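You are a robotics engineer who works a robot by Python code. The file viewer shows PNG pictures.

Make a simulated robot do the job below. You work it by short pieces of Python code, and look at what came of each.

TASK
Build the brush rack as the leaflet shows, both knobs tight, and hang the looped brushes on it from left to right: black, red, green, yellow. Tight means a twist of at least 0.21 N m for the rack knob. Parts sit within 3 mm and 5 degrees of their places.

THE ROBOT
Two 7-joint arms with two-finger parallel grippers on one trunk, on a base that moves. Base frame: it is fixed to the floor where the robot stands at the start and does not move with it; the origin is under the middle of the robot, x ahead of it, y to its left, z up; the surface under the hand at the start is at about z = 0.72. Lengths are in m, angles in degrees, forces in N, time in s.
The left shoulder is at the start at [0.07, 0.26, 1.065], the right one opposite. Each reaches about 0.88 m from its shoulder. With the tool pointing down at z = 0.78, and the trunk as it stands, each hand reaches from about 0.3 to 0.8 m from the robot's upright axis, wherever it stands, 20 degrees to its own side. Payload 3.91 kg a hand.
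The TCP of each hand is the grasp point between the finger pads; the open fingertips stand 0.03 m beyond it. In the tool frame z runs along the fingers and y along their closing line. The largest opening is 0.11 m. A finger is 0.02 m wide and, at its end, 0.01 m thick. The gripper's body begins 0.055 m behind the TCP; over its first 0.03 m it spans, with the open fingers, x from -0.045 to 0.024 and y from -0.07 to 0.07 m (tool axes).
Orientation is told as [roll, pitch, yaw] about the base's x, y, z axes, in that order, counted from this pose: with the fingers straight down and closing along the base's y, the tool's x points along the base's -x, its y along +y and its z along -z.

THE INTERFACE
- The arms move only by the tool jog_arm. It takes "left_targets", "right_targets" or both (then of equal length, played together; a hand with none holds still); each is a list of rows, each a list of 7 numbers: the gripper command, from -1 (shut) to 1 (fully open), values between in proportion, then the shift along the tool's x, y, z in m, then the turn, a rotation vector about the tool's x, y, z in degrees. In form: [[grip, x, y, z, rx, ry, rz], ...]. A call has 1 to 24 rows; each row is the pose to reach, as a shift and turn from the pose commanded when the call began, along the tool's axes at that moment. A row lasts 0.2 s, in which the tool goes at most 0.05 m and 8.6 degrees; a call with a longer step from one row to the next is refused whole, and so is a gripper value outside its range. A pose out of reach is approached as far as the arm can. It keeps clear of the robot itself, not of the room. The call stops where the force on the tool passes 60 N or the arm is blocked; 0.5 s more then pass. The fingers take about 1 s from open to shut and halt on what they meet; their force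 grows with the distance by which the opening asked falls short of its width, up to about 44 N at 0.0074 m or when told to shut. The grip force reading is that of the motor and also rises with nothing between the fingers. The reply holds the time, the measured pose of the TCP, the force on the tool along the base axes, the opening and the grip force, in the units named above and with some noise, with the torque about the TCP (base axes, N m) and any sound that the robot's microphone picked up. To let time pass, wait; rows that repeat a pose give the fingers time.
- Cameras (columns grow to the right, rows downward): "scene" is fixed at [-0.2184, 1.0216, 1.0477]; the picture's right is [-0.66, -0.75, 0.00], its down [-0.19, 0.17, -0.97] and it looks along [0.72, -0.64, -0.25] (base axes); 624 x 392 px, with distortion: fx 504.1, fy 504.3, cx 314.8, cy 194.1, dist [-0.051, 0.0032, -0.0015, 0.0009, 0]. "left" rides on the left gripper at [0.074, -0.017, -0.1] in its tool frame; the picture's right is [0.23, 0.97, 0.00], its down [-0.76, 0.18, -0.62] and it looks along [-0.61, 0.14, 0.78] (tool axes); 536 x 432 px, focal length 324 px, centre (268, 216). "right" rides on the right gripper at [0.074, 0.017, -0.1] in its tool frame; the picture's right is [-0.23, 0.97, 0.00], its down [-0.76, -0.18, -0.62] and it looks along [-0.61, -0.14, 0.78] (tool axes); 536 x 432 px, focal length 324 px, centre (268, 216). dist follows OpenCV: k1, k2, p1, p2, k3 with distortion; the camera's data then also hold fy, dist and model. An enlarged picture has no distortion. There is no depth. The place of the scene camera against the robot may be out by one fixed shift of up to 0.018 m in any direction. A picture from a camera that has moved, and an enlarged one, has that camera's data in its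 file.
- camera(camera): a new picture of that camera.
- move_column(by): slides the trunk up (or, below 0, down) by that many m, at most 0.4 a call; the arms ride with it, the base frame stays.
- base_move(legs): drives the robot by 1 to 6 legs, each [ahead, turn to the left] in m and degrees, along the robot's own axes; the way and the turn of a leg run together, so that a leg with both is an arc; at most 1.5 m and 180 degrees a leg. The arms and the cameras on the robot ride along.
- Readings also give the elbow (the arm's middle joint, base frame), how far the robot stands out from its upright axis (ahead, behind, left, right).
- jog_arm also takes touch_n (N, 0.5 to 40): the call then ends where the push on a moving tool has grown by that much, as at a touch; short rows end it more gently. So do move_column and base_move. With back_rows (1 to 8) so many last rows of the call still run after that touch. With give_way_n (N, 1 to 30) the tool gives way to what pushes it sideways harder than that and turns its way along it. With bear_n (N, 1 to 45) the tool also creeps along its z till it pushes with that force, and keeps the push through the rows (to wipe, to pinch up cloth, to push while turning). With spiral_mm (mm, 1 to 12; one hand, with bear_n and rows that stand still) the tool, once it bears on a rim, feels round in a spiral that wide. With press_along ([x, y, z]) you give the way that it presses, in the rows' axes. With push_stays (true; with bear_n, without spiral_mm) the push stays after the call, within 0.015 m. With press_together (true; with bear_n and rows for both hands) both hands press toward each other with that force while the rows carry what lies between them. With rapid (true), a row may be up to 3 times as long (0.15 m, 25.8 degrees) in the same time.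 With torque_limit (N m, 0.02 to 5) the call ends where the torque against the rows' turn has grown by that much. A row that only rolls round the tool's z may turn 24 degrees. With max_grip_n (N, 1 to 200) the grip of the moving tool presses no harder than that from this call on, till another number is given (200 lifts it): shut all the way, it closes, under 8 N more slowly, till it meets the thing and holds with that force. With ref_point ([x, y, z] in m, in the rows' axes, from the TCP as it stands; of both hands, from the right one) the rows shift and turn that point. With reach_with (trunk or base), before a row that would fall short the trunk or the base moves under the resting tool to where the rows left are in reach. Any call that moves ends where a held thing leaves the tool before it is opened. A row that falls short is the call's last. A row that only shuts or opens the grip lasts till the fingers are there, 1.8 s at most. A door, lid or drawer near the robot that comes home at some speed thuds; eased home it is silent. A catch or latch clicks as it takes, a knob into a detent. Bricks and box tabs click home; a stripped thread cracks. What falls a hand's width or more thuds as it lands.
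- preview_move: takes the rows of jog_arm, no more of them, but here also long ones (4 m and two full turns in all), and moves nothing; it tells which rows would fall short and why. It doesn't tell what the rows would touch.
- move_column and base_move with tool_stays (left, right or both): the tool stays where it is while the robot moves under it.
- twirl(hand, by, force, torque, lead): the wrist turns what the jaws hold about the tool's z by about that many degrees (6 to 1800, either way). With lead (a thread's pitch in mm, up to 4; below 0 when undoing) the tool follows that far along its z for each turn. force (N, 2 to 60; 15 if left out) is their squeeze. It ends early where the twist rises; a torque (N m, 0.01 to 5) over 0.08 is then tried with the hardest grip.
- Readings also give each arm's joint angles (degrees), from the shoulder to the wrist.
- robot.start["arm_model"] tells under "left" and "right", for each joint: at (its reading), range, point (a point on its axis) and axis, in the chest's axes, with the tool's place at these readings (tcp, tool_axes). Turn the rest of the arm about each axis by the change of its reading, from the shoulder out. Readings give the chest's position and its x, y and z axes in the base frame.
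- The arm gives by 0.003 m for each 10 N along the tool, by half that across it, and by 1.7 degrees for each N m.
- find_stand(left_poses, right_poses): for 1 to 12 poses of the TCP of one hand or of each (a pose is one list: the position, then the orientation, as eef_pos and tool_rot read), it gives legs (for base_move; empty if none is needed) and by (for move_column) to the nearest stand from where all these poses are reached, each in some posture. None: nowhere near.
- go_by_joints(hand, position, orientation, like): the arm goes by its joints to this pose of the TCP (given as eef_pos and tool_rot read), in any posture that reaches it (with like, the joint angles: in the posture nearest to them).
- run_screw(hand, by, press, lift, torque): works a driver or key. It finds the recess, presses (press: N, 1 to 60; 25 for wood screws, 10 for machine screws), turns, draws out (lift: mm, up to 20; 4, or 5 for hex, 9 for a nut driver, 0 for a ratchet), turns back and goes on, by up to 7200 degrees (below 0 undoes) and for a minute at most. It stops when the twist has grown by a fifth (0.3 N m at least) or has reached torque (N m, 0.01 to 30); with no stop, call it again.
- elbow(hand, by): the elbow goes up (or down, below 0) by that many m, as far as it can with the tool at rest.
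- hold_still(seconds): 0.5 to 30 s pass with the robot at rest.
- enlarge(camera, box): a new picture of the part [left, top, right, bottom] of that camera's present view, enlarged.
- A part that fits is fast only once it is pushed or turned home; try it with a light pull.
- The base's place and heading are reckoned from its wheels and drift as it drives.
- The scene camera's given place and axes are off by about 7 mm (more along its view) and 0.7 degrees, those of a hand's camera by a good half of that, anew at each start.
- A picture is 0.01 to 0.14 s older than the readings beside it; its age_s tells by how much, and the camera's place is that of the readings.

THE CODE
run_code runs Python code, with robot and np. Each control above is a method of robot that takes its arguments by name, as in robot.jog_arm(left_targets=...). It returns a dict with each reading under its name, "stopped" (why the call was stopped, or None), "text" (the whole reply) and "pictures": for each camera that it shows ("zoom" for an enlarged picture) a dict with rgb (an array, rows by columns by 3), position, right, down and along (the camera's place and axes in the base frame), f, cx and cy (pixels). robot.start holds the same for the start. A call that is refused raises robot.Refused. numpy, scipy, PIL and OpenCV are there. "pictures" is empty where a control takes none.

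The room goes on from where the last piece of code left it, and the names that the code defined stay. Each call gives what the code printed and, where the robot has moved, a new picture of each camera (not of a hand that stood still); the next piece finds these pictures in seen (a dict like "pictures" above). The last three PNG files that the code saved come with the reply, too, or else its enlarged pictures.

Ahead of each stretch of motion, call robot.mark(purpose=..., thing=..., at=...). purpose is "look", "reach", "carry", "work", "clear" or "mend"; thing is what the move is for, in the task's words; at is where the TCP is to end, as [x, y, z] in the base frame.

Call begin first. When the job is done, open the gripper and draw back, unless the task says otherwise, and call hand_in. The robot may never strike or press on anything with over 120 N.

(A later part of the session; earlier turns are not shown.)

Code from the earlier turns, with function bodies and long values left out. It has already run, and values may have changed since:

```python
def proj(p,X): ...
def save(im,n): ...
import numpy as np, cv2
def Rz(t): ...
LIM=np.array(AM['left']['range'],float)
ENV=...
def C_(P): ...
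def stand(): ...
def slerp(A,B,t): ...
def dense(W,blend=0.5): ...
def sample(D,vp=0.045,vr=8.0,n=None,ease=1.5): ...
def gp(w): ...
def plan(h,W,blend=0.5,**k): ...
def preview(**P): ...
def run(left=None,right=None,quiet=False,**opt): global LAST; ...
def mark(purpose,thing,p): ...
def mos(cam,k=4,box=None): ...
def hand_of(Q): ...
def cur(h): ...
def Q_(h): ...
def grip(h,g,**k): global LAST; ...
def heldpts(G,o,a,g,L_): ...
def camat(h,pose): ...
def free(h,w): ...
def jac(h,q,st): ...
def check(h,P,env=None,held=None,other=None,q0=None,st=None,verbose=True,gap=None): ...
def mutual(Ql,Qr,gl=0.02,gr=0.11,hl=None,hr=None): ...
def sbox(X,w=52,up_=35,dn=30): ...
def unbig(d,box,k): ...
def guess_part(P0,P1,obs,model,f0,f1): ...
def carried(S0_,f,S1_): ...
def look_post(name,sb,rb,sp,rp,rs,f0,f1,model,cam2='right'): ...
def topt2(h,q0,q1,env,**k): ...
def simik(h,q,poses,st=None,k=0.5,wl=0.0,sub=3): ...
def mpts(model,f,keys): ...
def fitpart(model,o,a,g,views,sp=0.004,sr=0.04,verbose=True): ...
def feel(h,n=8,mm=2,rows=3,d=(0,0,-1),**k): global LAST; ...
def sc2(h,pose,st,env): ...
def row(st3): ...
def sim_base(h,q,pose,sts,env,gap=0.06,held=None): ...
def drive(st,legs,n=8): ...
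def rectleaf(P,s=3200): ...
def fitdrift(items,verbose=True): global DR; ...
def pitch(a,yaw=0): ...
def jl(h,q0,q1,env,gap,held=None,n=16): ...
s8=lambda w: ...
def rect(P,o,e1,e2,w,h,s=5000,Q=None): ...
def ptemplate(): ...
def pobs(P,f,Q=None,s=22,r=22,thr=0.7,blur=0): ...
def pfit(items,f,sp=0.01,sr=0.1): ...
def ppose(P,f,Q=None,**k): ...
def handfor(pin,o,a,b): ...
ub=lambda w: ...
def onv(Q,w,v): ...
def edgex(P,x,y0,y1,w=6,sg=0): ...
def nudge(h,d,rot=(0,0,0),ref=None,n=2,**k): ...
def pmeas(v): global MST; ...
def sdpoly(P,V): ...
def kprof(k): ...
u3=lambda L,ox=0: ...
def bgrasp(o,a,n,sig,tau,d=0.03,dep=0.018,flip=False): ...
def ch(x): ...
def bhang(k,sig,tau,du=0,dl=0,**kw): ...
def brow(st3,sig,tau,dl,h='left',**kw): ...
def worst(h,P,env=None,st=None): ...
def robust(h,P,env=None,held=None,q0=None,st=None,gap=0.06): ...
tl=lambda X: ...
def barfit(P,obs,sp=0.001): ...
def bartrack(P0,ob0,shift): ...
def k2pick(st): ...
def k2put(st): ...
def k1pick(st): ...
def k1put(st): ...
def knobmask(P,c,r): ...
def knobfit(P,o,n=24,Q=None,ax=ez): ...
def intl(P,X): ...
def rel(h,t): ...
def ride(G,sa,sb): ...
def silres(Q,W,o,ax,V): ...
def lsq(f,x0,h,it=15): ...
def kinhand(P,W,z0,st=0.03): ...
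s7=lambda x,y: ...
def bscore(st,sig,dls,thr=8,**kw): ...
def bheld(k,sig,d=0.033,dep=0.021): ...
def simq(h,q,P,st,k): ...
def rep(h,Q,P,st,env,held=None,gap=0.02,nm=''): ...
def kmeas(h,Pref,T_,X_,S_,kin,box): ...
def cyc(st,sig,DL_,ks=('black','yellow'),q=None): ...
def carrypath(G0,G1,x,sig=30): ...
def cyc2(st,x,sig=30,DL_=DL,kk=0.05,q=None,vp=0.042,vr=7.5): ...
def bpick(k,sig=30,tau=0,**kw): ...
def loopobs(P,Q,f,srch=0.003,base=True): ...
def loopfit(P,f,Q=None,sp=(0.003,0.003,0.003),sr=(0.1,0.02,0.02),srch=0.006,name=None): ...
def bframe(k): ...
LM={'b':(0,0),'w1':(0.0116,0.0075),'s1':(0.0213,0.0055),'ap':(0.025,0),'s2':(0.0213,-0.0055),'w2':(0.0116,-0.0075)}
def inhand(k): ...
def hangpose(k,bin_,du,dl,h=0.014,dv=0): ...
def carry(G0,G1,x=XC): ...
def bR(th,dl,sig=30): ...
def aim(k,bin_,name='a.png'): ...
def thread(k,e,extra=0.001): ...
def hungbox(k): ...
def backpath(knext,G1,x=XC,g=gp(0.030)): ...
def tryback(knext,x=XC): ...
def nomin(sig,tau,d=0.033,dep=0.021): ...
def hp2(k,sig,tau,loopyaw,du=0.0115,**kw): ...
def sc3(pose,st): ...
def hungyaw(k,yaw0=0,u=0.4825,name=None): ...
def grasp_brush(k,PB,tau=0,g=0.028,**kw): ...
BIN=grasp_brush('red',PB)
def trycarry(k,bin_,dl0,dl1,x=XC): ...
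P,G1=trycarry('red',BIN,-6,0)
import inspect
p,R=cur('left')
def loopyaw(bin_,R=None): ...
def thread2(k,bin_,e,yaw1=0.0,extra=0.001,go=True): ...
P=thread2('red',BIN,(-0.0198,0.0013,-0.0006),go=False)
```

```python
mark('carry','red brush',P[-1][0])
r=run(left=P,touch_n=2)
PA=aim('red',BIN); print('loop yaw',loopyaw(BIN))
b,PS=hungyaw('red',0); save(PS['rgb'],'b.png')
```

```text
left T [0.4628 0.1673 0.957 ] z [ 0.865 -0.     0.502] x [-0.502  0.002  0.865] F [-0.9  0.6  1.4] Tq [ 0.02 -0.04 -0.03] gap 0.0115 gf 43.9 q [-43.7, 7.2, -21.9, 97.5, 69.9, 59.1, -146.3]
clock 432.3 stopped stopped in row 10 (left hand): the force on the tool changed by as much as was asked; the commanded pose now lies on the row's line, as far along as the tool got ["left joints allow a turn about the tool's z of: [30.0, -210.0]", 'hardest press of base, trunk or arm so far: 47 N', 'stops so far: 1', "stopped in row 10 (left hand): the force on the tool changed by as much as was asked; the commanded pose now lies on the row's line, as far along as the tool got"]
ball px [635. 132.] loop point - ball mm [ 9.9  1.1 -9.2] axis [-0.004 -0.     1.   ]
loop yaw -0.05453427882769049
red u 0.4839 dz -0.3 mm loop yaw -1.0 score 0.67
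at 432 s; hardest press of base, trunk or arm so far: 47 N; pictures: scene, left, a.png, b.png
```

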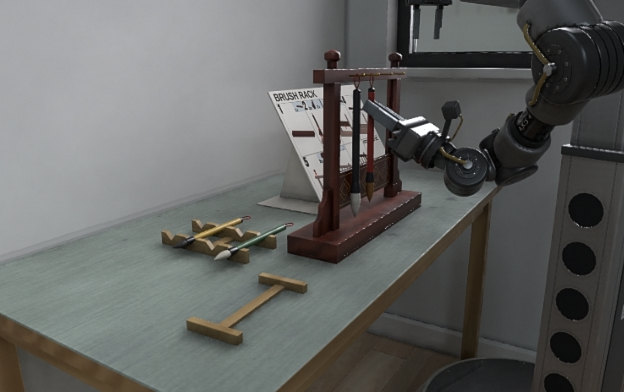

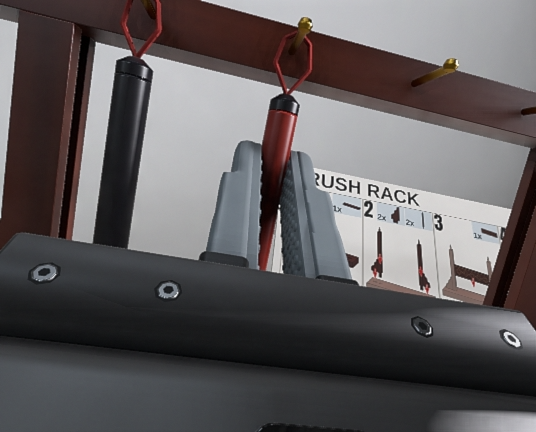

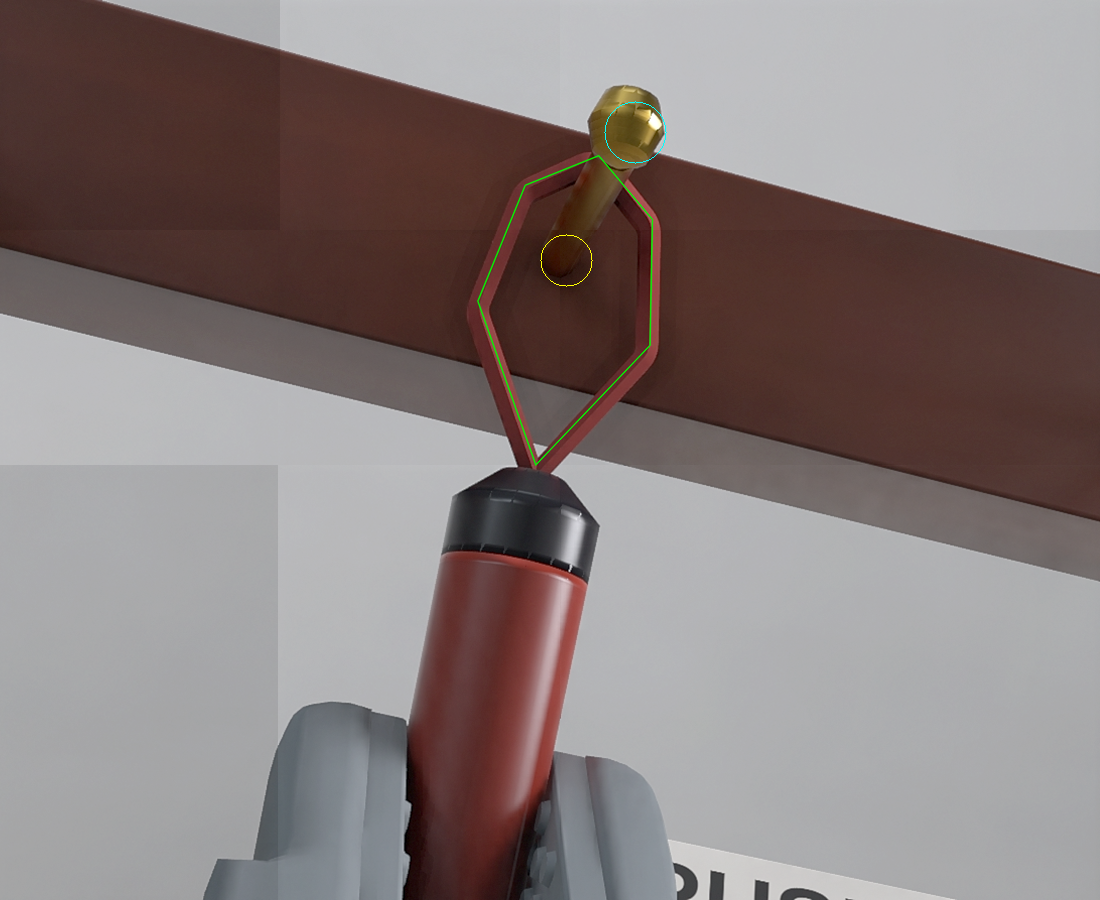

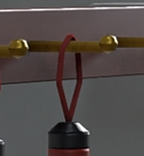

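```python
mark('clear','red brush',cur('left')[0])
r=grip('left',gp(0.030))
b,PS=hungyaw('red',0); b0,PS0=hungyaw('black',-8)
PM=mos('left',3,[80,0,360,280]); save((255*(PM['rgb']/255)**0.7).astype(np.uint8),'a.png')
```

```text
left T [0.4628 0.1673 0.9569] z [0.865 0.001 0.502] x [-0.502  0.002  0.865] F [ 1.  -0.1  0.3] Tq [ 0.03 -0.02 -0.02] gap 0.0303 gf 0.0 q [-43.7, 7.2, -21.9, 97.5, 69.9, 59.1, -146.3]
clock 433.1 stopped None ["left joints allow a turn about the tool's z of: [30.0, -210.0]", 'hardest press of base, trunk or arm so far: 47 N', 'stops so far: 1']
red u 0.4837 dz -0.3 mm loop yaw -1.0 score 0.67
black u 0.4826 dz 0.0 mm loop yaw -14.5 score 0.69
at 433 s; hardest press of base, trunk or arm so far: 47 N; pictures: scene, left, a.png
```

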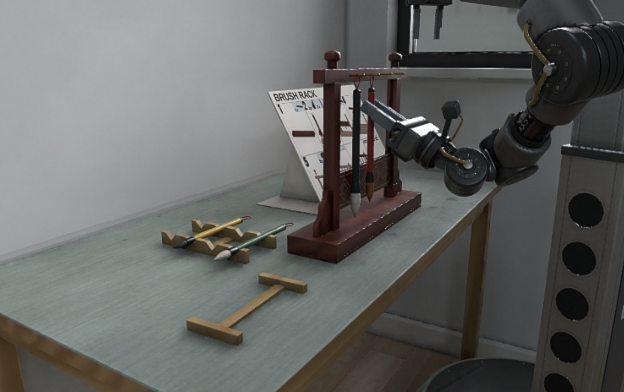

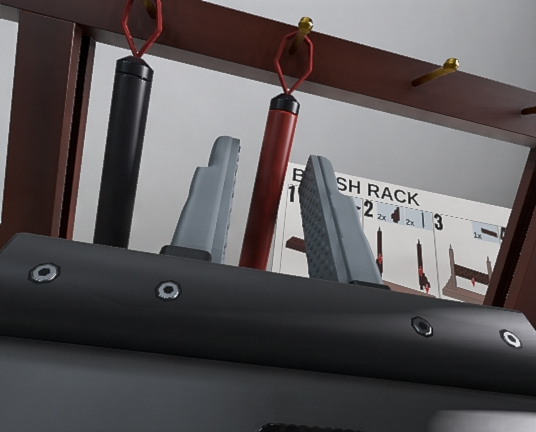

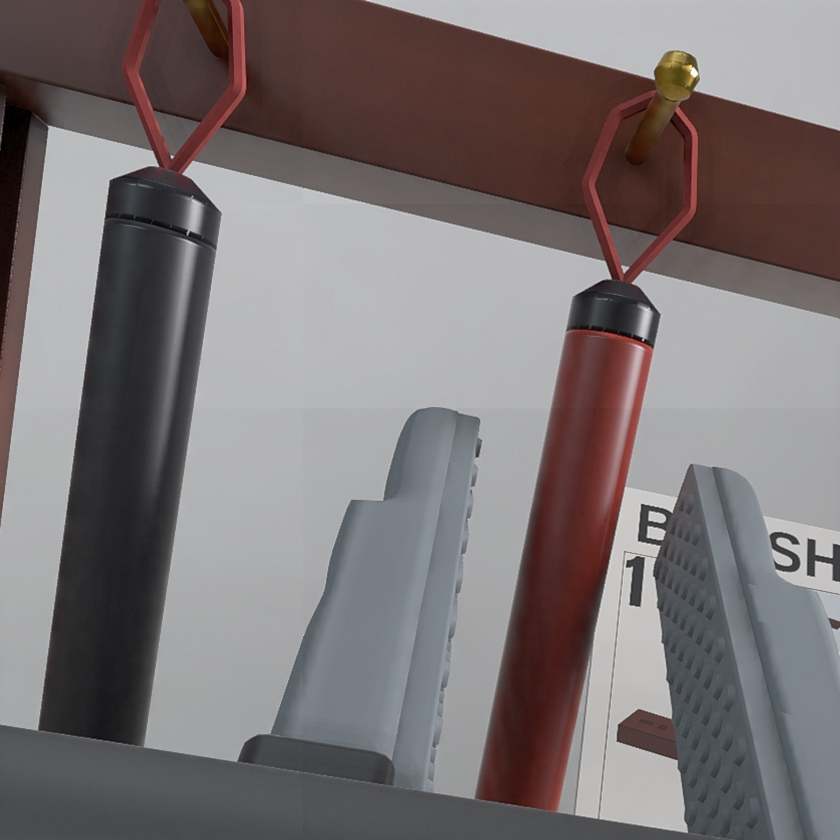

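```python
ENV['hung red']=hungbox('red')
p,R=cur('left'); Fr=p+R@BIN[0]; Fb=Fr+[-0.0011,0.0621,0.0003]; print(Fr.round(4),Fb.round(4))
Rb=Rz(np.radians(-13))@R; Gb=(Fb-Rb@BIN[0],Rb); g=gp(0.030)
def zflat(R):
    z=R[:,2]*[1,1,0.4]; return z/np.linalg.norm(z)
W=[(p-0.034*zflat(R),R,g),(Gb[0]-0.036*zflat(Rb),Rb,g),(*Gb,g)]
P=plan('left',W,blend=[(0.45,0.35),(0.35,0.45)],vp=0.022,vr=5)
Q,d,m=check('left',P,gap=0.03); r=preview(left=P)
# fine clearance of the fingertips to both handles
def tipclear(P,axes):
    out=[]
    for p_,R_,g_ in P:
        pts=np.array([[x,s*y,z] for x in(-0.01,0,0.01) for s in(-1,1) for y in(0.015,0.020,0.025) for z in(0.0,0.01,0.02,0.03)]); X=p_+pts@R_.T
        out.append([int(1000*(np.linalg.norm((X-a)[:,:2],axis=1).min()-r_)) for a,r_ in axes])
    return out
Pd=[slerp(a,b,t) for a,b in zip([(p,R,g)]+P[:-1],P) for t in(0.5,1)]
print(tipclear(Pd,[(Fr,0.006),(Fb,0.0075)]))
```

```text
[0.4809 0.1674 1.0029] [0.4798 0.2295 1.0032]
check left rows 8 end q [ -49.   13.  -11.   94.   64.   65. -131.] margin 14 (j5)
   arm [158, 164, 167, 165, 163, 157, 152, 151]
   hand [58, 75, 82, 83, 83, 76, 59, 53]
   fing [1, 9, 16, 13, 13, 11, 0, 1]
preview: every row is in reach
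[[8, 29], [8, 29], [8, 29], [11, 30], [11, 24], [14, 20], [16, 14], [19, 10], [24, 9], [30, 10], [33, 8], [37, 10], [32, 7], [30, 7], [29, 7], [29, 7]]
at 433 s; hardest press of base, trunk or arm so far: 47 N; pictures: scene
```

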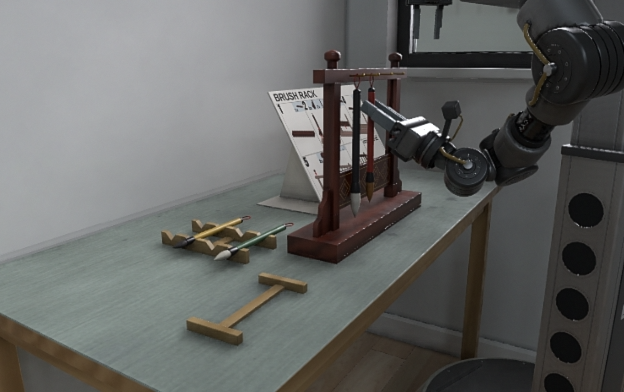

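```python
W=[(p-0.040*zflat(R),R,g),(Gb[0]-0.043*zflat(Rb),Rb,g),(*Gb,g)]
P=plan('left',W,blend=[(0.45,0.35),(0.35,0.45)],vp=0.018,vr=5); print(len(P))
r=preview(left=P)
if 'every row' in r['text']:
    mark('mend','black brush',Gb[0]); r=run(left=P)
    print('err',((cur('left')[0]-Gb[0])*1000).round(1))
    PA=aim('black',BIN); b0,PS0=hungyaw('black',-8)
```

```text
10
preview: every row is in reach
left T [0.463  0.2319 0.9604] z [ 0.844 -0.19   0.501] x [-0.488  0.112  0.865] F [0.1 0.2 0. ] Tq [-0.04 -0.05  0.02] gap 0.0303 gf 0.2 q [-48.7, 14.5, -12.4, 95.1, 65.0, 63.8, -132.1]
clock 435.6 stopped None ["left joints allow a turn about the tool's z of: [40.0, -340.0]", 'hardest press of base, trunk or arm so far: 47 N', 'stops so far: 1']
err [ 0.8 -1.5  3.2]
ball px [637. 190.] loop point - ball mm [ 9.7  0.1 -5.4] axis [-0.004  0.001  1.   ]
black u 0.4826 dz 0.0 mm loop yaw -15.0 score 0.68
at 436 s; hardest press of base, trunk or arm so far: 47 N; pictures: scene, left, a.png
```

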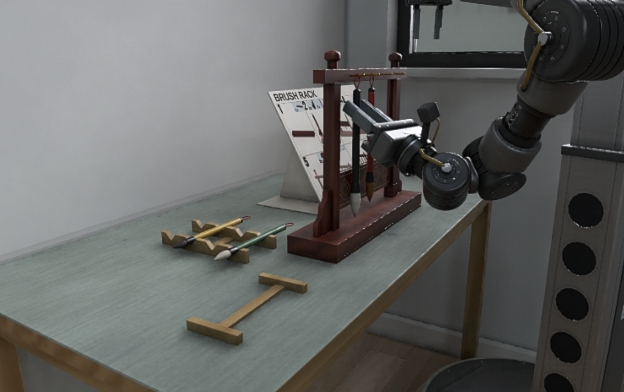

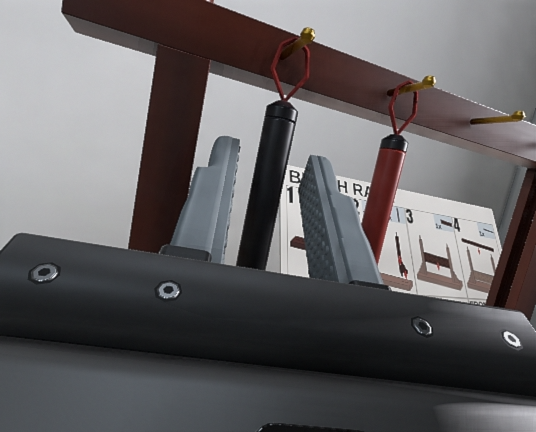

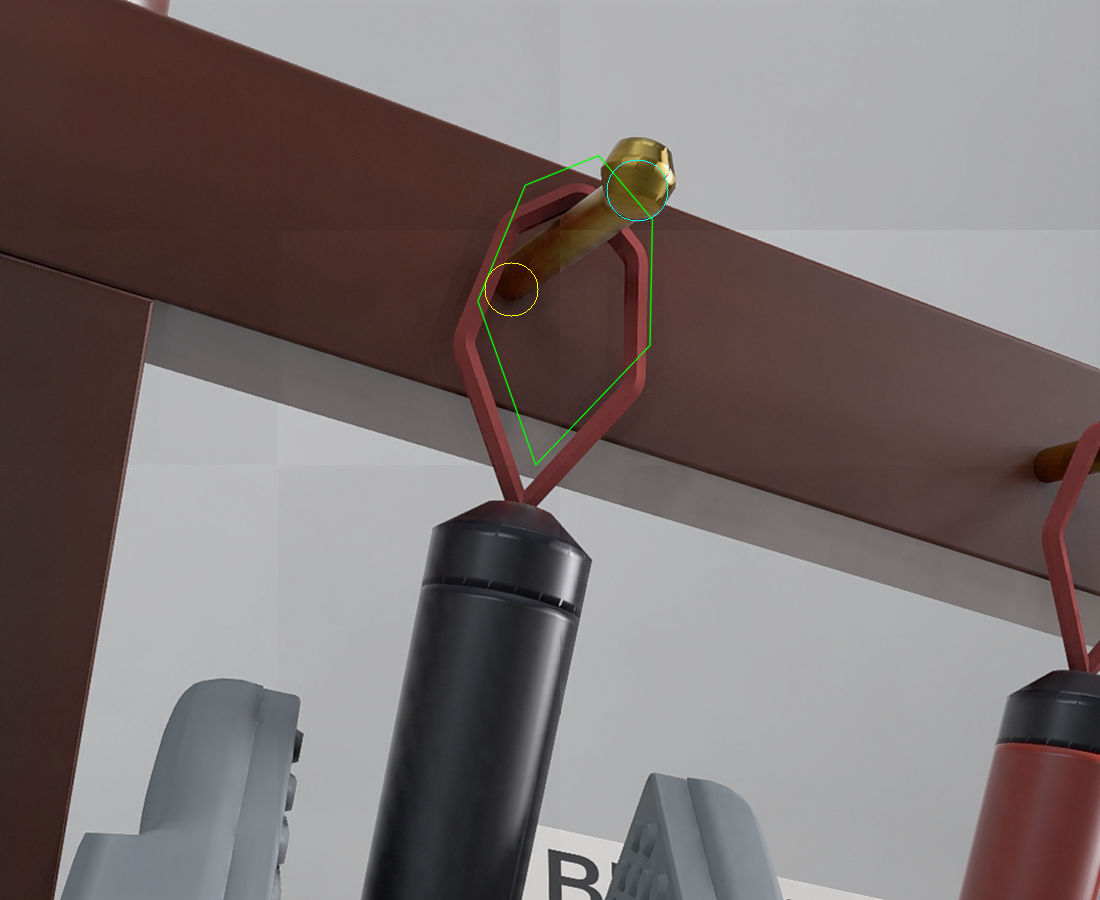

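```python
r=grip('left',-1)
PA=aim('black',BIN); b0,PS0=hungyaw('black',-8)
Q=C_(PA); ph,Rh=hand_of(Q); f0=(ph+Rh@BIN[0]-[0,0,0.0032],Rh@BIN[1],Rh@BIN[2])
f=loopfit(PA,f0,sp=(0.0015,0.003,0.003),sr=(0.01,0.01,0.15)); BINK=(Rh.T@(f[0]-ph),Rh.T@f[1],Rh.T@f[2]); print((BINK[0]*1000).round(1),BINK[2].round(3),'loop yaw',loopyaw(BINK),'hand yaw',loopyaw(BIN))
p,R=cur('left'); A=p+R@np.array([BIN[0][0],0,BIN[0][2]])
Rn=Rz(np.radians(13))@R; Gn=(A+Rn@R.T@(p-A),Rn,-1); P=plan('left',[Gn],vr=4); r=preview(left=P); check('left',P,gap=0.014);
```

```text
left T [0.4627 0.2317 0.9604] z [ 0.844 -0.189  0.501] x [-0.488  0.113  0.865] F [-0.5  1.7  1.1] Tq [-0.1  -0.02  0.04] gap 0.0121 gf 43.9 q [-48.7, 14.4, -12.4, 95.1, 65.0, 63.9, -132.0]
clock 436.4 stopped None ["left joints allow a turn about the tool's z of: [40.0, -340.0]", 'hardest press of base, trunk or arm so far: 47 N', 'stops so far: 1']
ball px [635. 190.] loop point - ball mm [ 9.5  0.1 -5.4] axis [-0.004  0.003  1.   ]
black u 0.4820 dz 0.0 mm loop yaw -16.0 score 0.69
loop n 20 rms px 2.67 shift mm [-0.92  0.38  4.31] rot deg [ 0.  -0.3  1.2]
[29.3 -0.5 32.9] [-0.016 -1.    -0.01 ] loop yaw -12.71534270970694 hand yaw -12.746689292422316
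preview: every row is in reach
check left rows 5 end q [ -47.    7.  -11.   97.   67.   60. -138.] margin 17 (j5)
   arm [154, 154, 154, 154, 154]
   hand [52, 52, 53, 53, 52]
   fing [-7, -7, -7, -7, -7]
at 436 s; hardest press of base, trunk or arm so far: 47 N; pictures: scene, left, a.png
```

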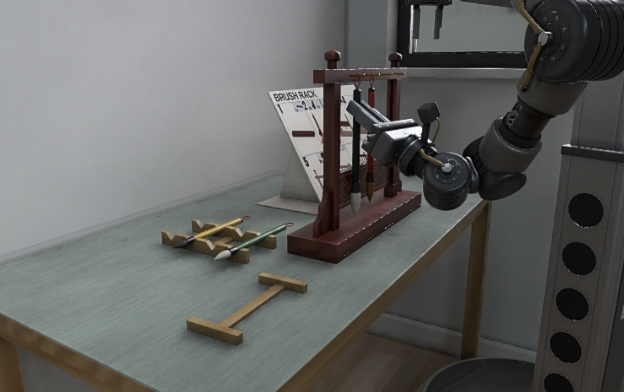

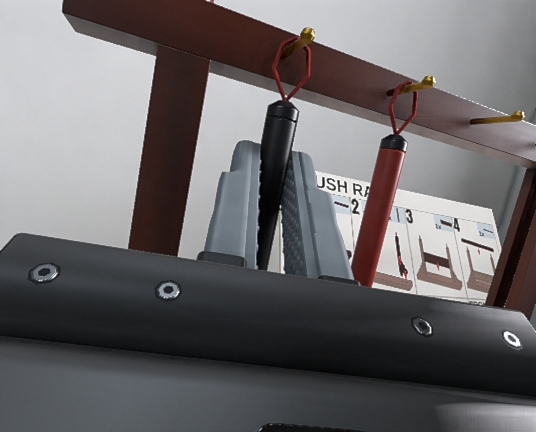

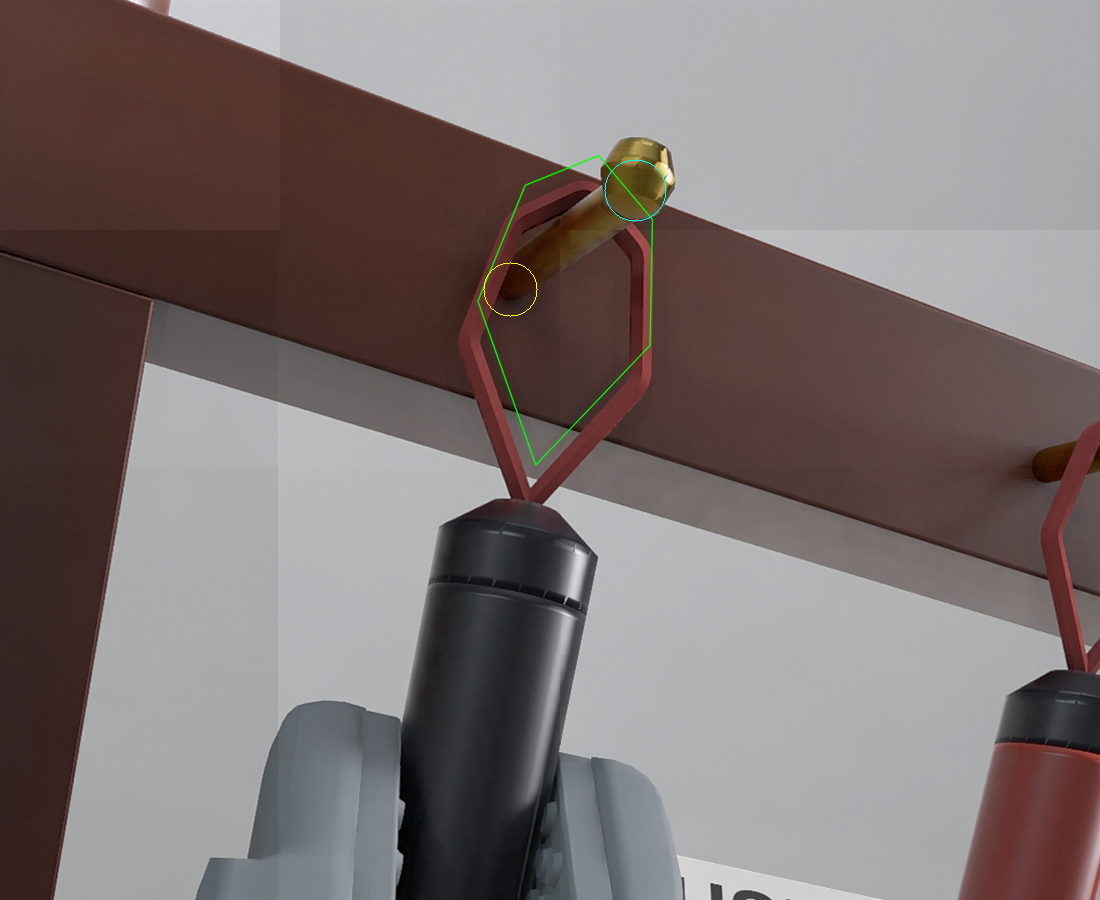

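```python
p,R=cur('left'); A=p+R@np.array([BIN[0][0],0,BIN[0][2]])
Rn=Rz(np.radians(13.5))@R; Gn=(A+Rn@R.T@(p-A)+[0.0005,0.0005,0.0008],Rn,-1); P=plan('left',[Gn],vr=4)
mark('mend','black brush',Gn[0]); r=run(left=P,touch_n=6)
PA=aim('black',BINK); b0,PS0=hungyaw('black',0); print('hand yaw',loopyaw(BIN))
```

```text
left T [0.4621 0.2281 0.9597] z [0.865 0.014 0.502] x [-0.502 -0.     0.865] F [-0.5 -1.1  3.8] Tq [ 0.09 -0.06 -0.03] gap 0.012 gf 43.8 q [-46.8, 7.7, -12.0, 96.6, 68.7, 59.3, -137.2]
clock 437.8 stopped None ["left joints allow a turn about the tool's z of: [40.0, -220.0]", 'hardest press of base, trunk or arm so far: 47 N', 'stops so far: 1']
ball px [615. 175.] loop point - ball mm [  4.4   1.1 -10.4] axis [-0.01   0.026  1.   ]
black u 0.4825 dz -0.3 mm loop yaw -3.0 score 0.67
hand yaw 0.7016663695157287
at 438 s; hardest press of base, trunk or arm so far: 47 N; pictures: scene, left, a.png
```

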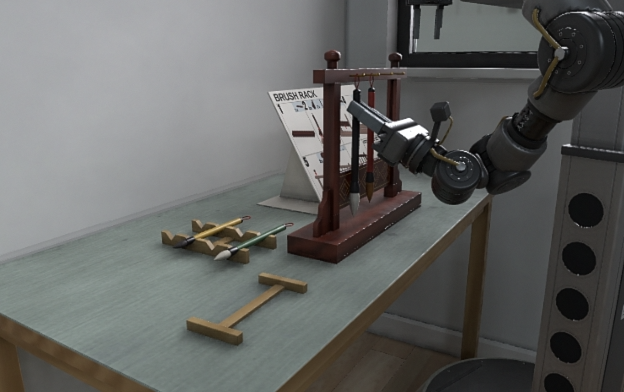

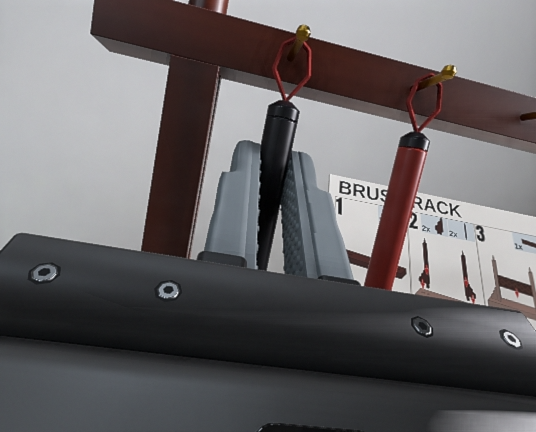

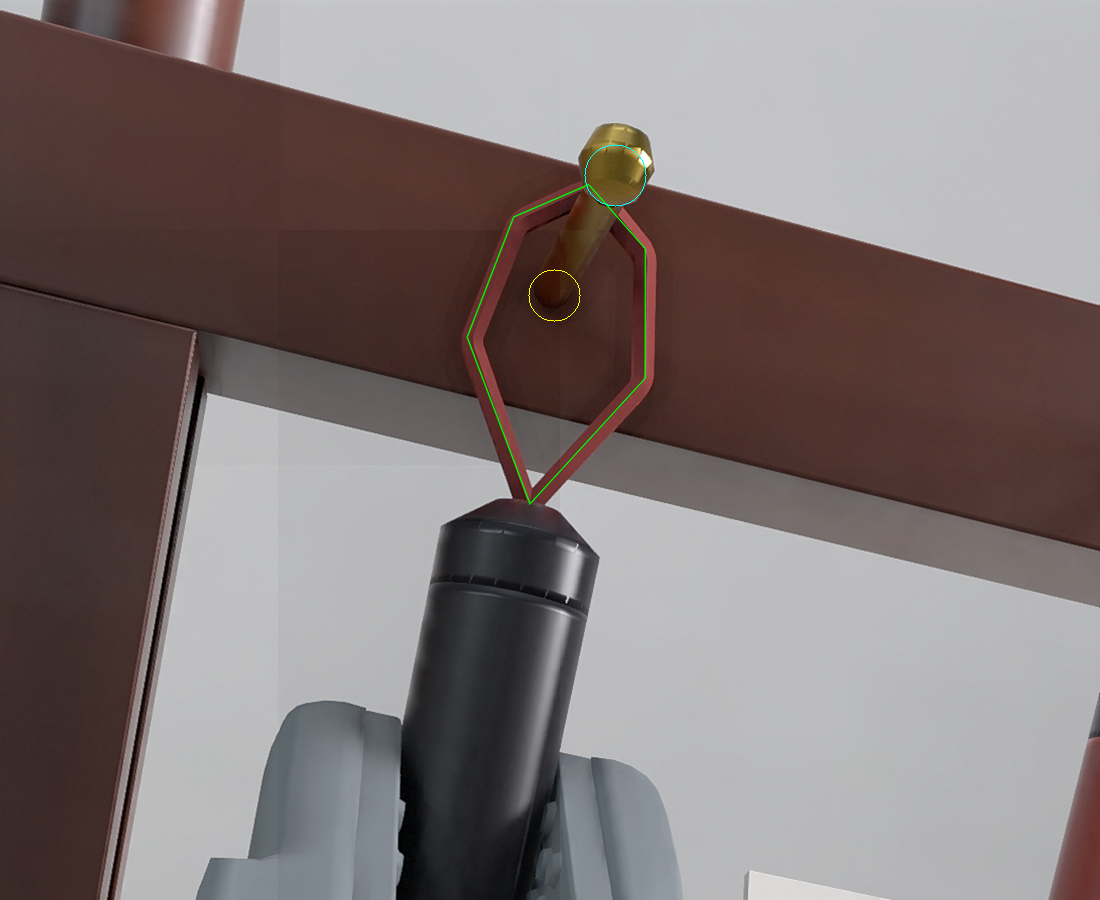

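```python
mark('clear','black brush',cur('left')[0]); r=grip('left',gp(0.030))
b0,PS0=hungyaw('black',0); b,PS=hungyaw('red',0)
P=tryback('green')
```

```text
left T [0.4614 0.2293 0.9588] z [0.865 0.015 0.502] x [-0.502 -0.001  0.865] F [-0.1  0.6 -1.2] Tq [ 0.04  0.01 -0.03] gap 0.03 gf 0.0 q [-46.8, 7.5, -11.8, 96.3, 68.8, 59.5, -136.9]
clock 438.6 stopped None ["left joints allow a turn about the tool's z of: [40.0, -220.0]", 'hardest press of base, trunk or arm so far: 47 N', 'stops so far: 1']
black u 0.4824 dz 0.0 mm loop yaw -2.5 score 0.67
red u 0.4837 dz 0.0 mm loop yaw -1.0 score 0.67
check left rows 24 end q [  21.   78.  -85.   87.  -14.   18. -155.] margin 6 (j6)
   arm [156, 167, 173, 174, 174, 170, 164, 156, 149, 149, 156, 158, 162, 160, 156, 156, 163, 171, 162, 145, 127, 107, 91, 89]
   hand [66, 97, 104, 108, 112, 110, 109, 111, 116, 129, 129, 138, 138, 134, 131, 126, 121, 114, 107, 95, 81, 65, 41, 33]
   fing [3, 28, 35, 39, 42, 46, 49, 46, 42, 47, 55, 61, 69, 75, 76, 77, 78, 78, 72, 67, 65, 63, 25, 11]
           end [29, 78, -95, 87, -11, 19, -153] mg [12, 26, 50, 49, 14, 6, 19] err 0.000 arm 88 hand 33 rest 35 body 67 maxstep 28.0
           end [17, 77, -80, 87, -16, 18, -156] mg [12, 25, 67, 49, 17, 6, 16] err 0.000 arm 89 hand 33 rest 35 body 61 maxstep 20.0
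preview: every row is in reach
at 439 s; hardest press of base, trunk or arm so far: 47 N; pictures: scene, left, 1872_zoom.png, 1874_zoom.png
```

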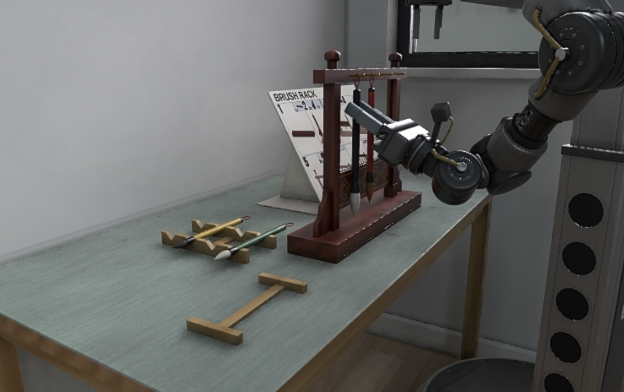

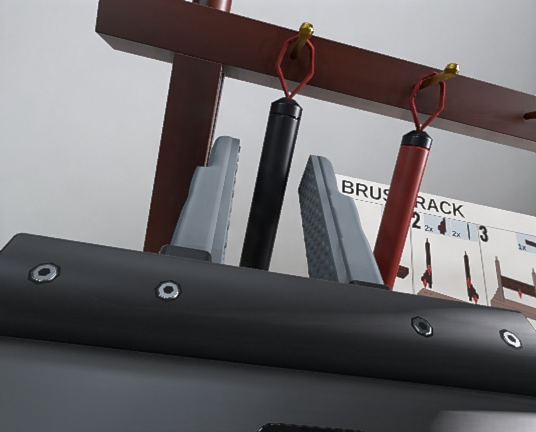

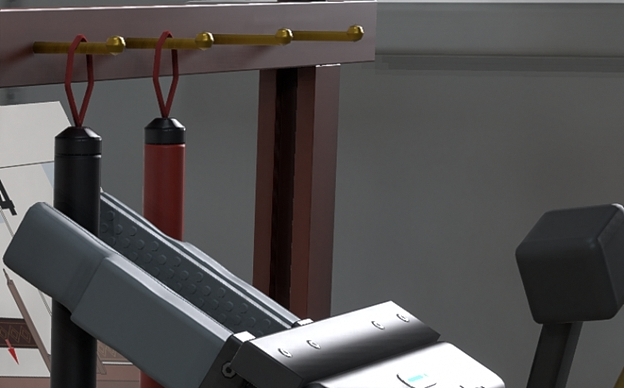

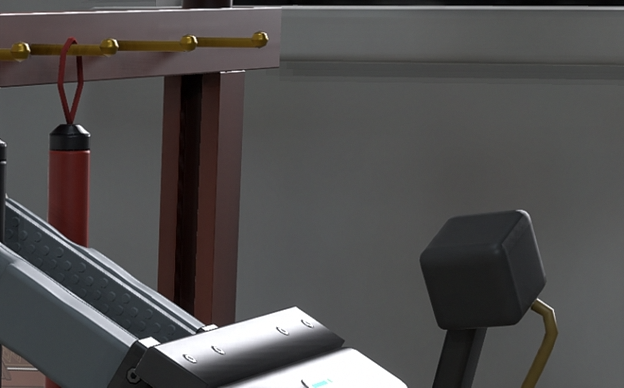

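```python
Pback=P
p,R=cur('left')
for k,tau,y0,y1 in(('green',0,-8,0),('yellow',0,-12,0),('yellow',0,-12,-4),('yellow',-6,-10,0),('yellow',-10,-10,0)):
    b_=nomin(30,tau); G1=hangpose(k,b_,-0.02,y0); G2=hangpose(k,b_,0.0115,y1,h=0.0226)
    Pp=sample(dense([(p,R,-1),(p-0.04*zflat(R),R,-1),(*G1,-1),(*G2,-1)],0.1),vp=0.02,vr=4)
    Q=simik('left',Q_('left'),Pp,stand(),0.5,0,sub=2); m=np.minimum(Q-LIM[:,0],LIM[:,1]-Q)
    print(k,tau,y0,y1,len(Pp),Q[-1].round(),m.min(0).round()); r=preview(left=Pp)
```

```text
green 0 -8 0 12 [ -40.    4.  -29.   98.   67.   59. -157.] [ 17.  25. 117.  44.  15.  49.  15.]
preview: every row is in reach
yellow 0 -12 0 16 [ -35.    1.  -37.   95.   70.   59. -163.] [ 17.  24. 107.  44.  14.  48.   8.]
preview: every row is in reach
yellow 0 -12 -4 15 [ -36.    4.  -38.   96.   68.   58. -163.] [ 17.  25. 107.  44.  15.  48.   8.]
preview: every row is in reach
yellow -6 -10 0 15 [ -36.    6.  -39.   97.   67.   58. -163.] [ 17.  25. 105.  44.  15.  48.   8.]
preview: every row is in reach
yellow -10 -10 0 15 [ -36.    9.  -41.   98.   66.   57. -162.] [ 17.  25. 104.  43.  15.  48.   9.]
preview: every row is in reach
at 439 s; hardest press of base, trunk or arm so far: 47 N; pictures: scene
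```

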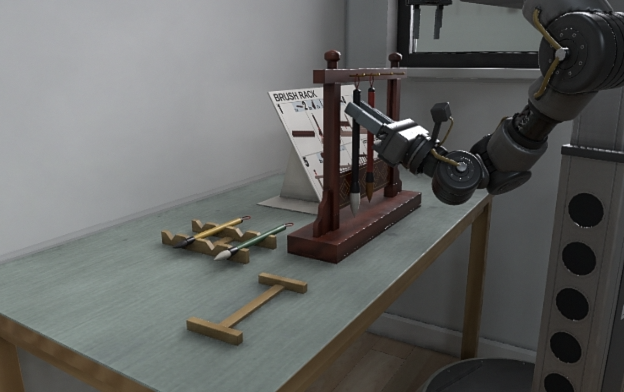

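```python
mark('reach','green brush',bpick('green')[0]); r=run(left=Pback)
print('err',((cur('left')[0]-Pback[-1][0])*1000).round(1))
PB=mos('left',4,[150,0,400,230]); f=loopfit(PB,bframe('green'),sp=(0.003,0.003,0.0002),sr=(0.02,0.002,0.01))
I=PB['rgb'].copy(); w=proj(C_(PB),np.array([f[0]+f[1]*m[0]+f[2]*m[1] for m in LM.values()])); cv2.polylines(I,[np.round(w*16).astype(np.int32)],True,(0,255,0),1,cv2.LINE_AA,4); save(I,'a.png')
```

```text
left T [0.6138 0.3138 0.7852] z [-0.008 -0.494 -0.869] x [-0.006 -0.869  0.494] F [-0.5 -0.9  0.3] Tq [ 0.   -0.03  0.01] gap 0.03 gf 0.1 q [24.0, 77.3, -88.4, 86.5, -13.6, 18.6, -154.4]
clock 443.9 stopped None ["left joints allow a turn about the tool's z of: [20.0, -360.0]", 'hardest press of base, trunk or arm so far: 47 N', 'stops so far: 1']
err [ 2.5  0.6 -1.9]
loop n 22 rms px 1.58 shift mm [0.4  2.35 0.06] rot deg [ 0.1 -0.   0.1]
at 444 s; hardest press of base, trunk or arm so far: 47 N; pictures: scene, left, a.png
```

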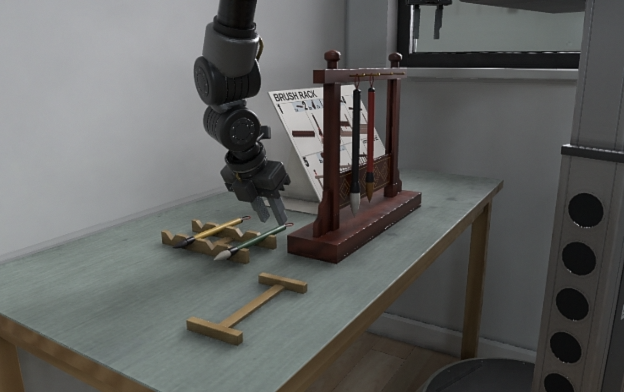

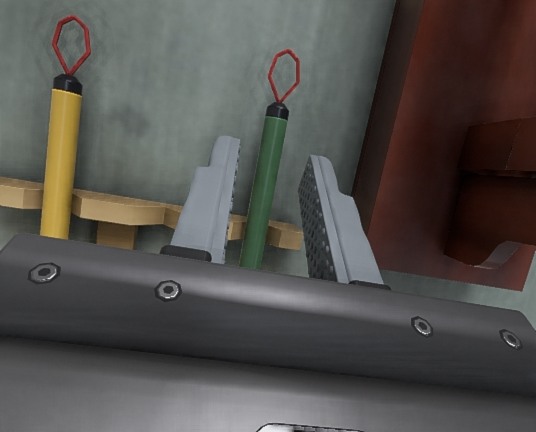

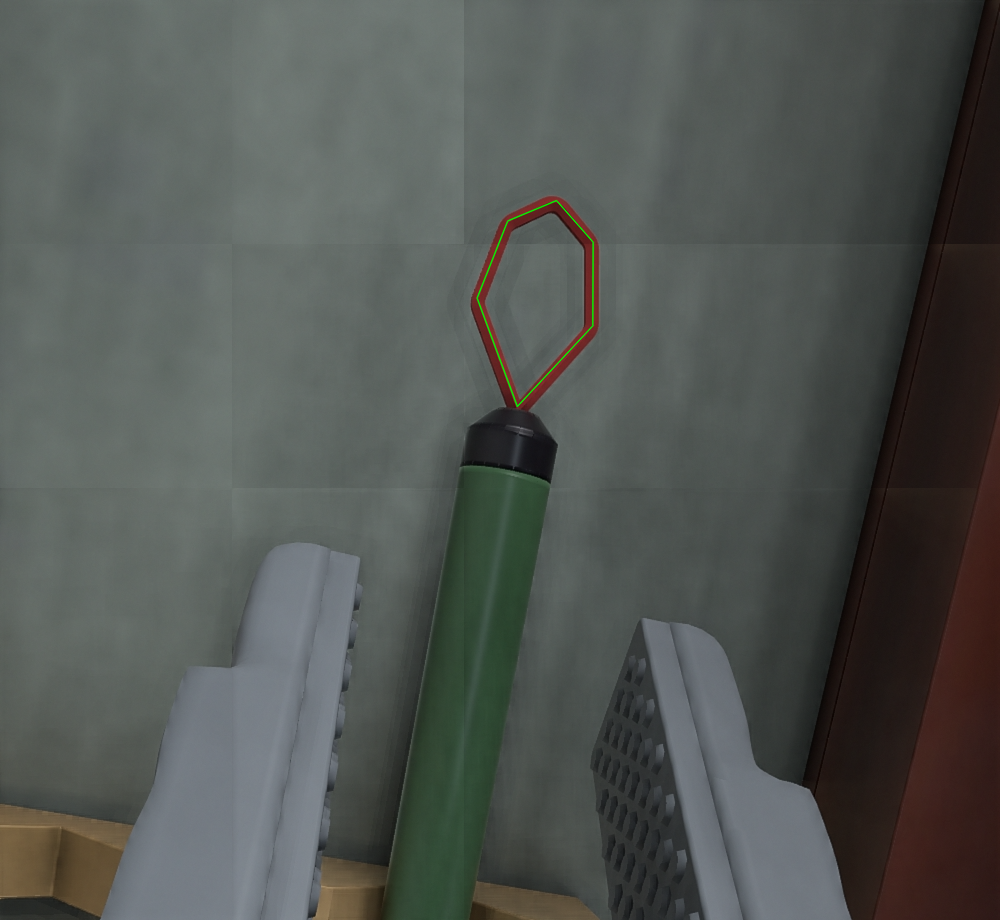

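```python
G=bpick('green'); Pt=plan('left',[(*G,gp(0.028))],vp=0.018); Q,d,m=check('left',Pt)
if d[:,1].min()>0.008:
    BIN=grasp_brush('green',PB)
    if BIN is not None:
        P,G1=trycarry('green',BIN,-8,0)
```

```text
check left rows 4 end q [  23.   73.  -90.   81.  -11.   20. -154.] margin 17 (j7)
   arm [90, 86, 81, 79]
   hand [34, 31, 29, 29]
   fing [5, -5, -15, -19]
loop n 22 rms px 1.58 shift mm [0.4  2.35 0.06] rot deg [ 0.1 -0.   0.1]
left T [0.6133 0.3086 0.7591] z [ 0.    -0.492 -0.871] x [-0.    -0.871  0.492] F [1.1 0.2 0. ] Tq [ 0.   -0.02 -0.05] gap 0.0283 gf 0.0 q [22.3, 73.7, -88.6, 82.4, -11.5, 18.6, -154.5]
clock 445.0 stopped None ["left joints allow a turn about the tool's z of: [20.0, -360.0]", 'hardest press of base, trunk or arm so far: 47 N', 'stops so far: 1']
err [ 0.4 -1.5  2. ]
left T [0.6135 0.3087 0.759 ] z [ 0.    -0.492 -0.871] x [-0.    -0.871  0.492] F [-0.4 -0.5  0.4] Tq [ 0.04 -0.    0.  ] gap 0.0103 gf 44.0 q [22.3, 73.6, -88.6, 82.3, -11.5, 18.6, -154.5]
clock 445.8 stopped None ["left joints allow a turn about the tool's z of: [20.0, -360.0]", 'hardest press of base, trunk or arm so far: 47 N', 'stops so far: 1']
loop n 22 rms px 2.44 shift mm [0.82 2.34 0.01] rot deg [ 0. -0.  0.]
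in hand [28.  -0.1 39.2] [0.868 0.001 0.497] [-0.    -1.     0.002]
check left rows 25 end q [ -44.   10.  -35.  100.   71.   61. -154.] margin 7 (j6)
   arm [86, 93, 112, 130, 147, 164, 172, 161, 150, 153, 158, 166, 161, 161, 156, 152, 155, 163, 176, 186, 191, 193, 193, 192, 191]
   hand [31, 45, 70, 85, 98, 107, 112, 117, 122, 127, 130, 134, 137, 134, 127, 112, 97, 82, 76, 72, 69, 71, 75, 75, 76]
   fing [-4, 30, 64, 74, 76, 81, 84, 84, 82, 80, 78, 68, 61, 51, 42, 30, 34, 30, 28, 35, 28, 23, 23, 32, 34]
   held [-4, 30, 50, 54, 53, 52, 50, 50, 50, 55, 46, 35, 33, 32, 25, 28, 39, 31, 31, 32, 29, 22, 16, 10, 8]
           end [-38, 7, -34, 97, 75, 57, -154] mg [12, 30, 57, 45, 9, 7, 18] err 0.000 arm 85 hand 30 rest -8 body 5 maxstep 26.0
           end [-40, 5, -30, 98, 69, 59, -156] mg [11, 28, 57, 44, 15, 9, 16] err 0.000 arm 85 hand 30 rest -8 body 7 maxstep 26.0
preview: every row is in reach
at 446 s; hardest press of base, trunk or arm so far: 47 N; pictures: scene, left, 1904_zoom.png, 1905_zoom.png, 1906_zoom.png
```

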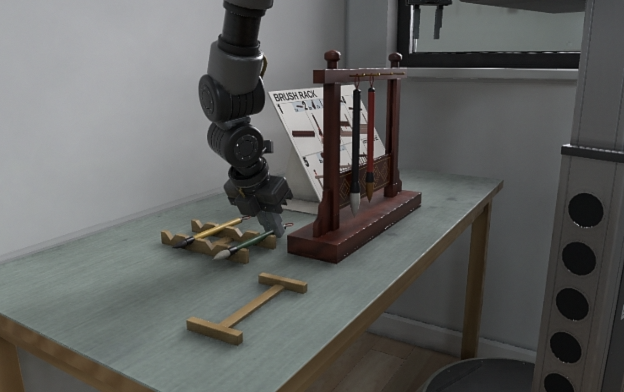

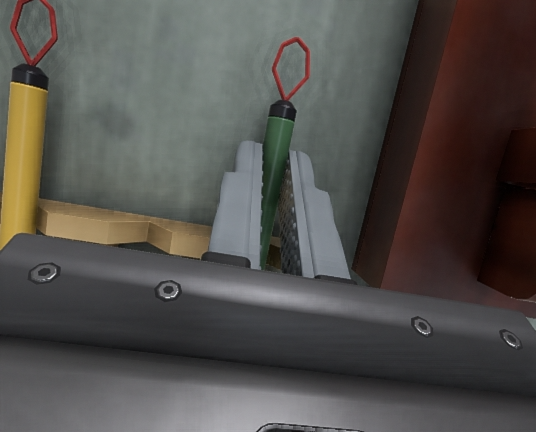

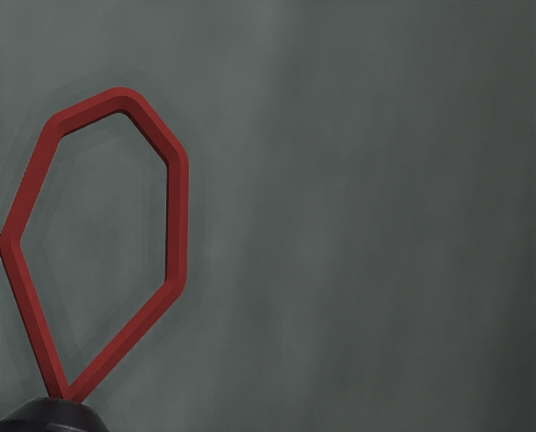

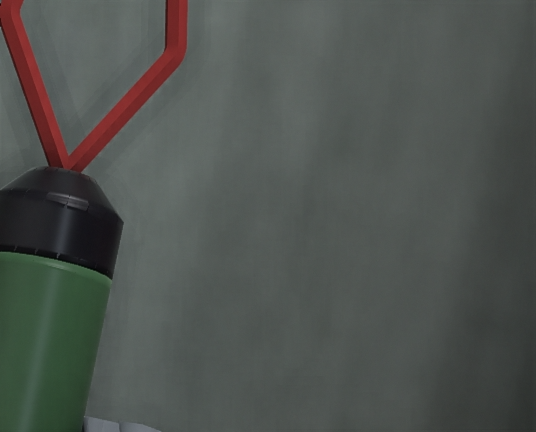

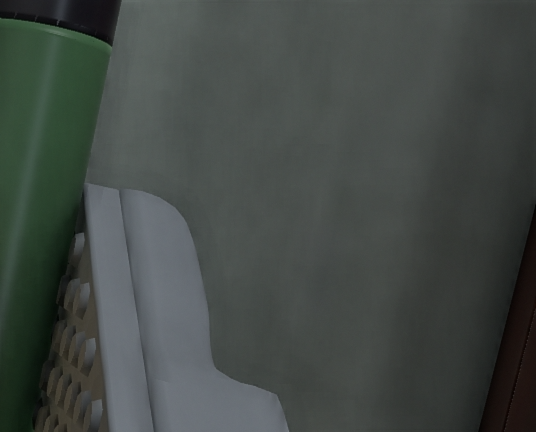

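```python
P=plan('left',carry(cur('left'),G1),vp=0.043,vr=7.4); print(len(P))
Q,d,m=check('left',P,held=bheld('green',30),gap=0.013,verbose=False); print((d[1:].min(0)*1000).round(),m)
r=preview(left=P)
if len(P)<=24 and 'every row' in r['text']:
    mark('carry','green brush',hangpose('green',BIN,0.0115,0,h=0.0226)[0]); r=run(left=P)
    PA=aim('green',BIN); print('loop yaw',loopyaw(BIN))
```

```text
23
[  95.   48.   19.    8. 1000.] 9.79484600462635
preview: every row is in reach
left T [0.4298 0.1085 0.9669] z [ 0.859 -0.11   0.5  ] x [-0.495  0.073  0.866] F [-0.3  1.1 -0.7] Tq [ 0.01 -0.03  0.  ] gap 0.0103 gf 44.2 q [-43.3, 10.3, -36.0, 99.0, 73.4, 61.4, -151.7]
clock 451.0 stopped None ["left joints allow a turn about the tool's z of: [20.0, -280.0]", 'hardest press of base, trunk or arm so far: 47 N', 'stops so far: 1']
ball px [515. 379.] loop point - ball mm [-22.3   2.4  -1.3] axis [-0.004  0.009  1.   ]
loop yaw -7.673304388008964
at 451 s; hardest press of base, trunk or arm so far: 47 N; pictures: scene, left, a.png
```

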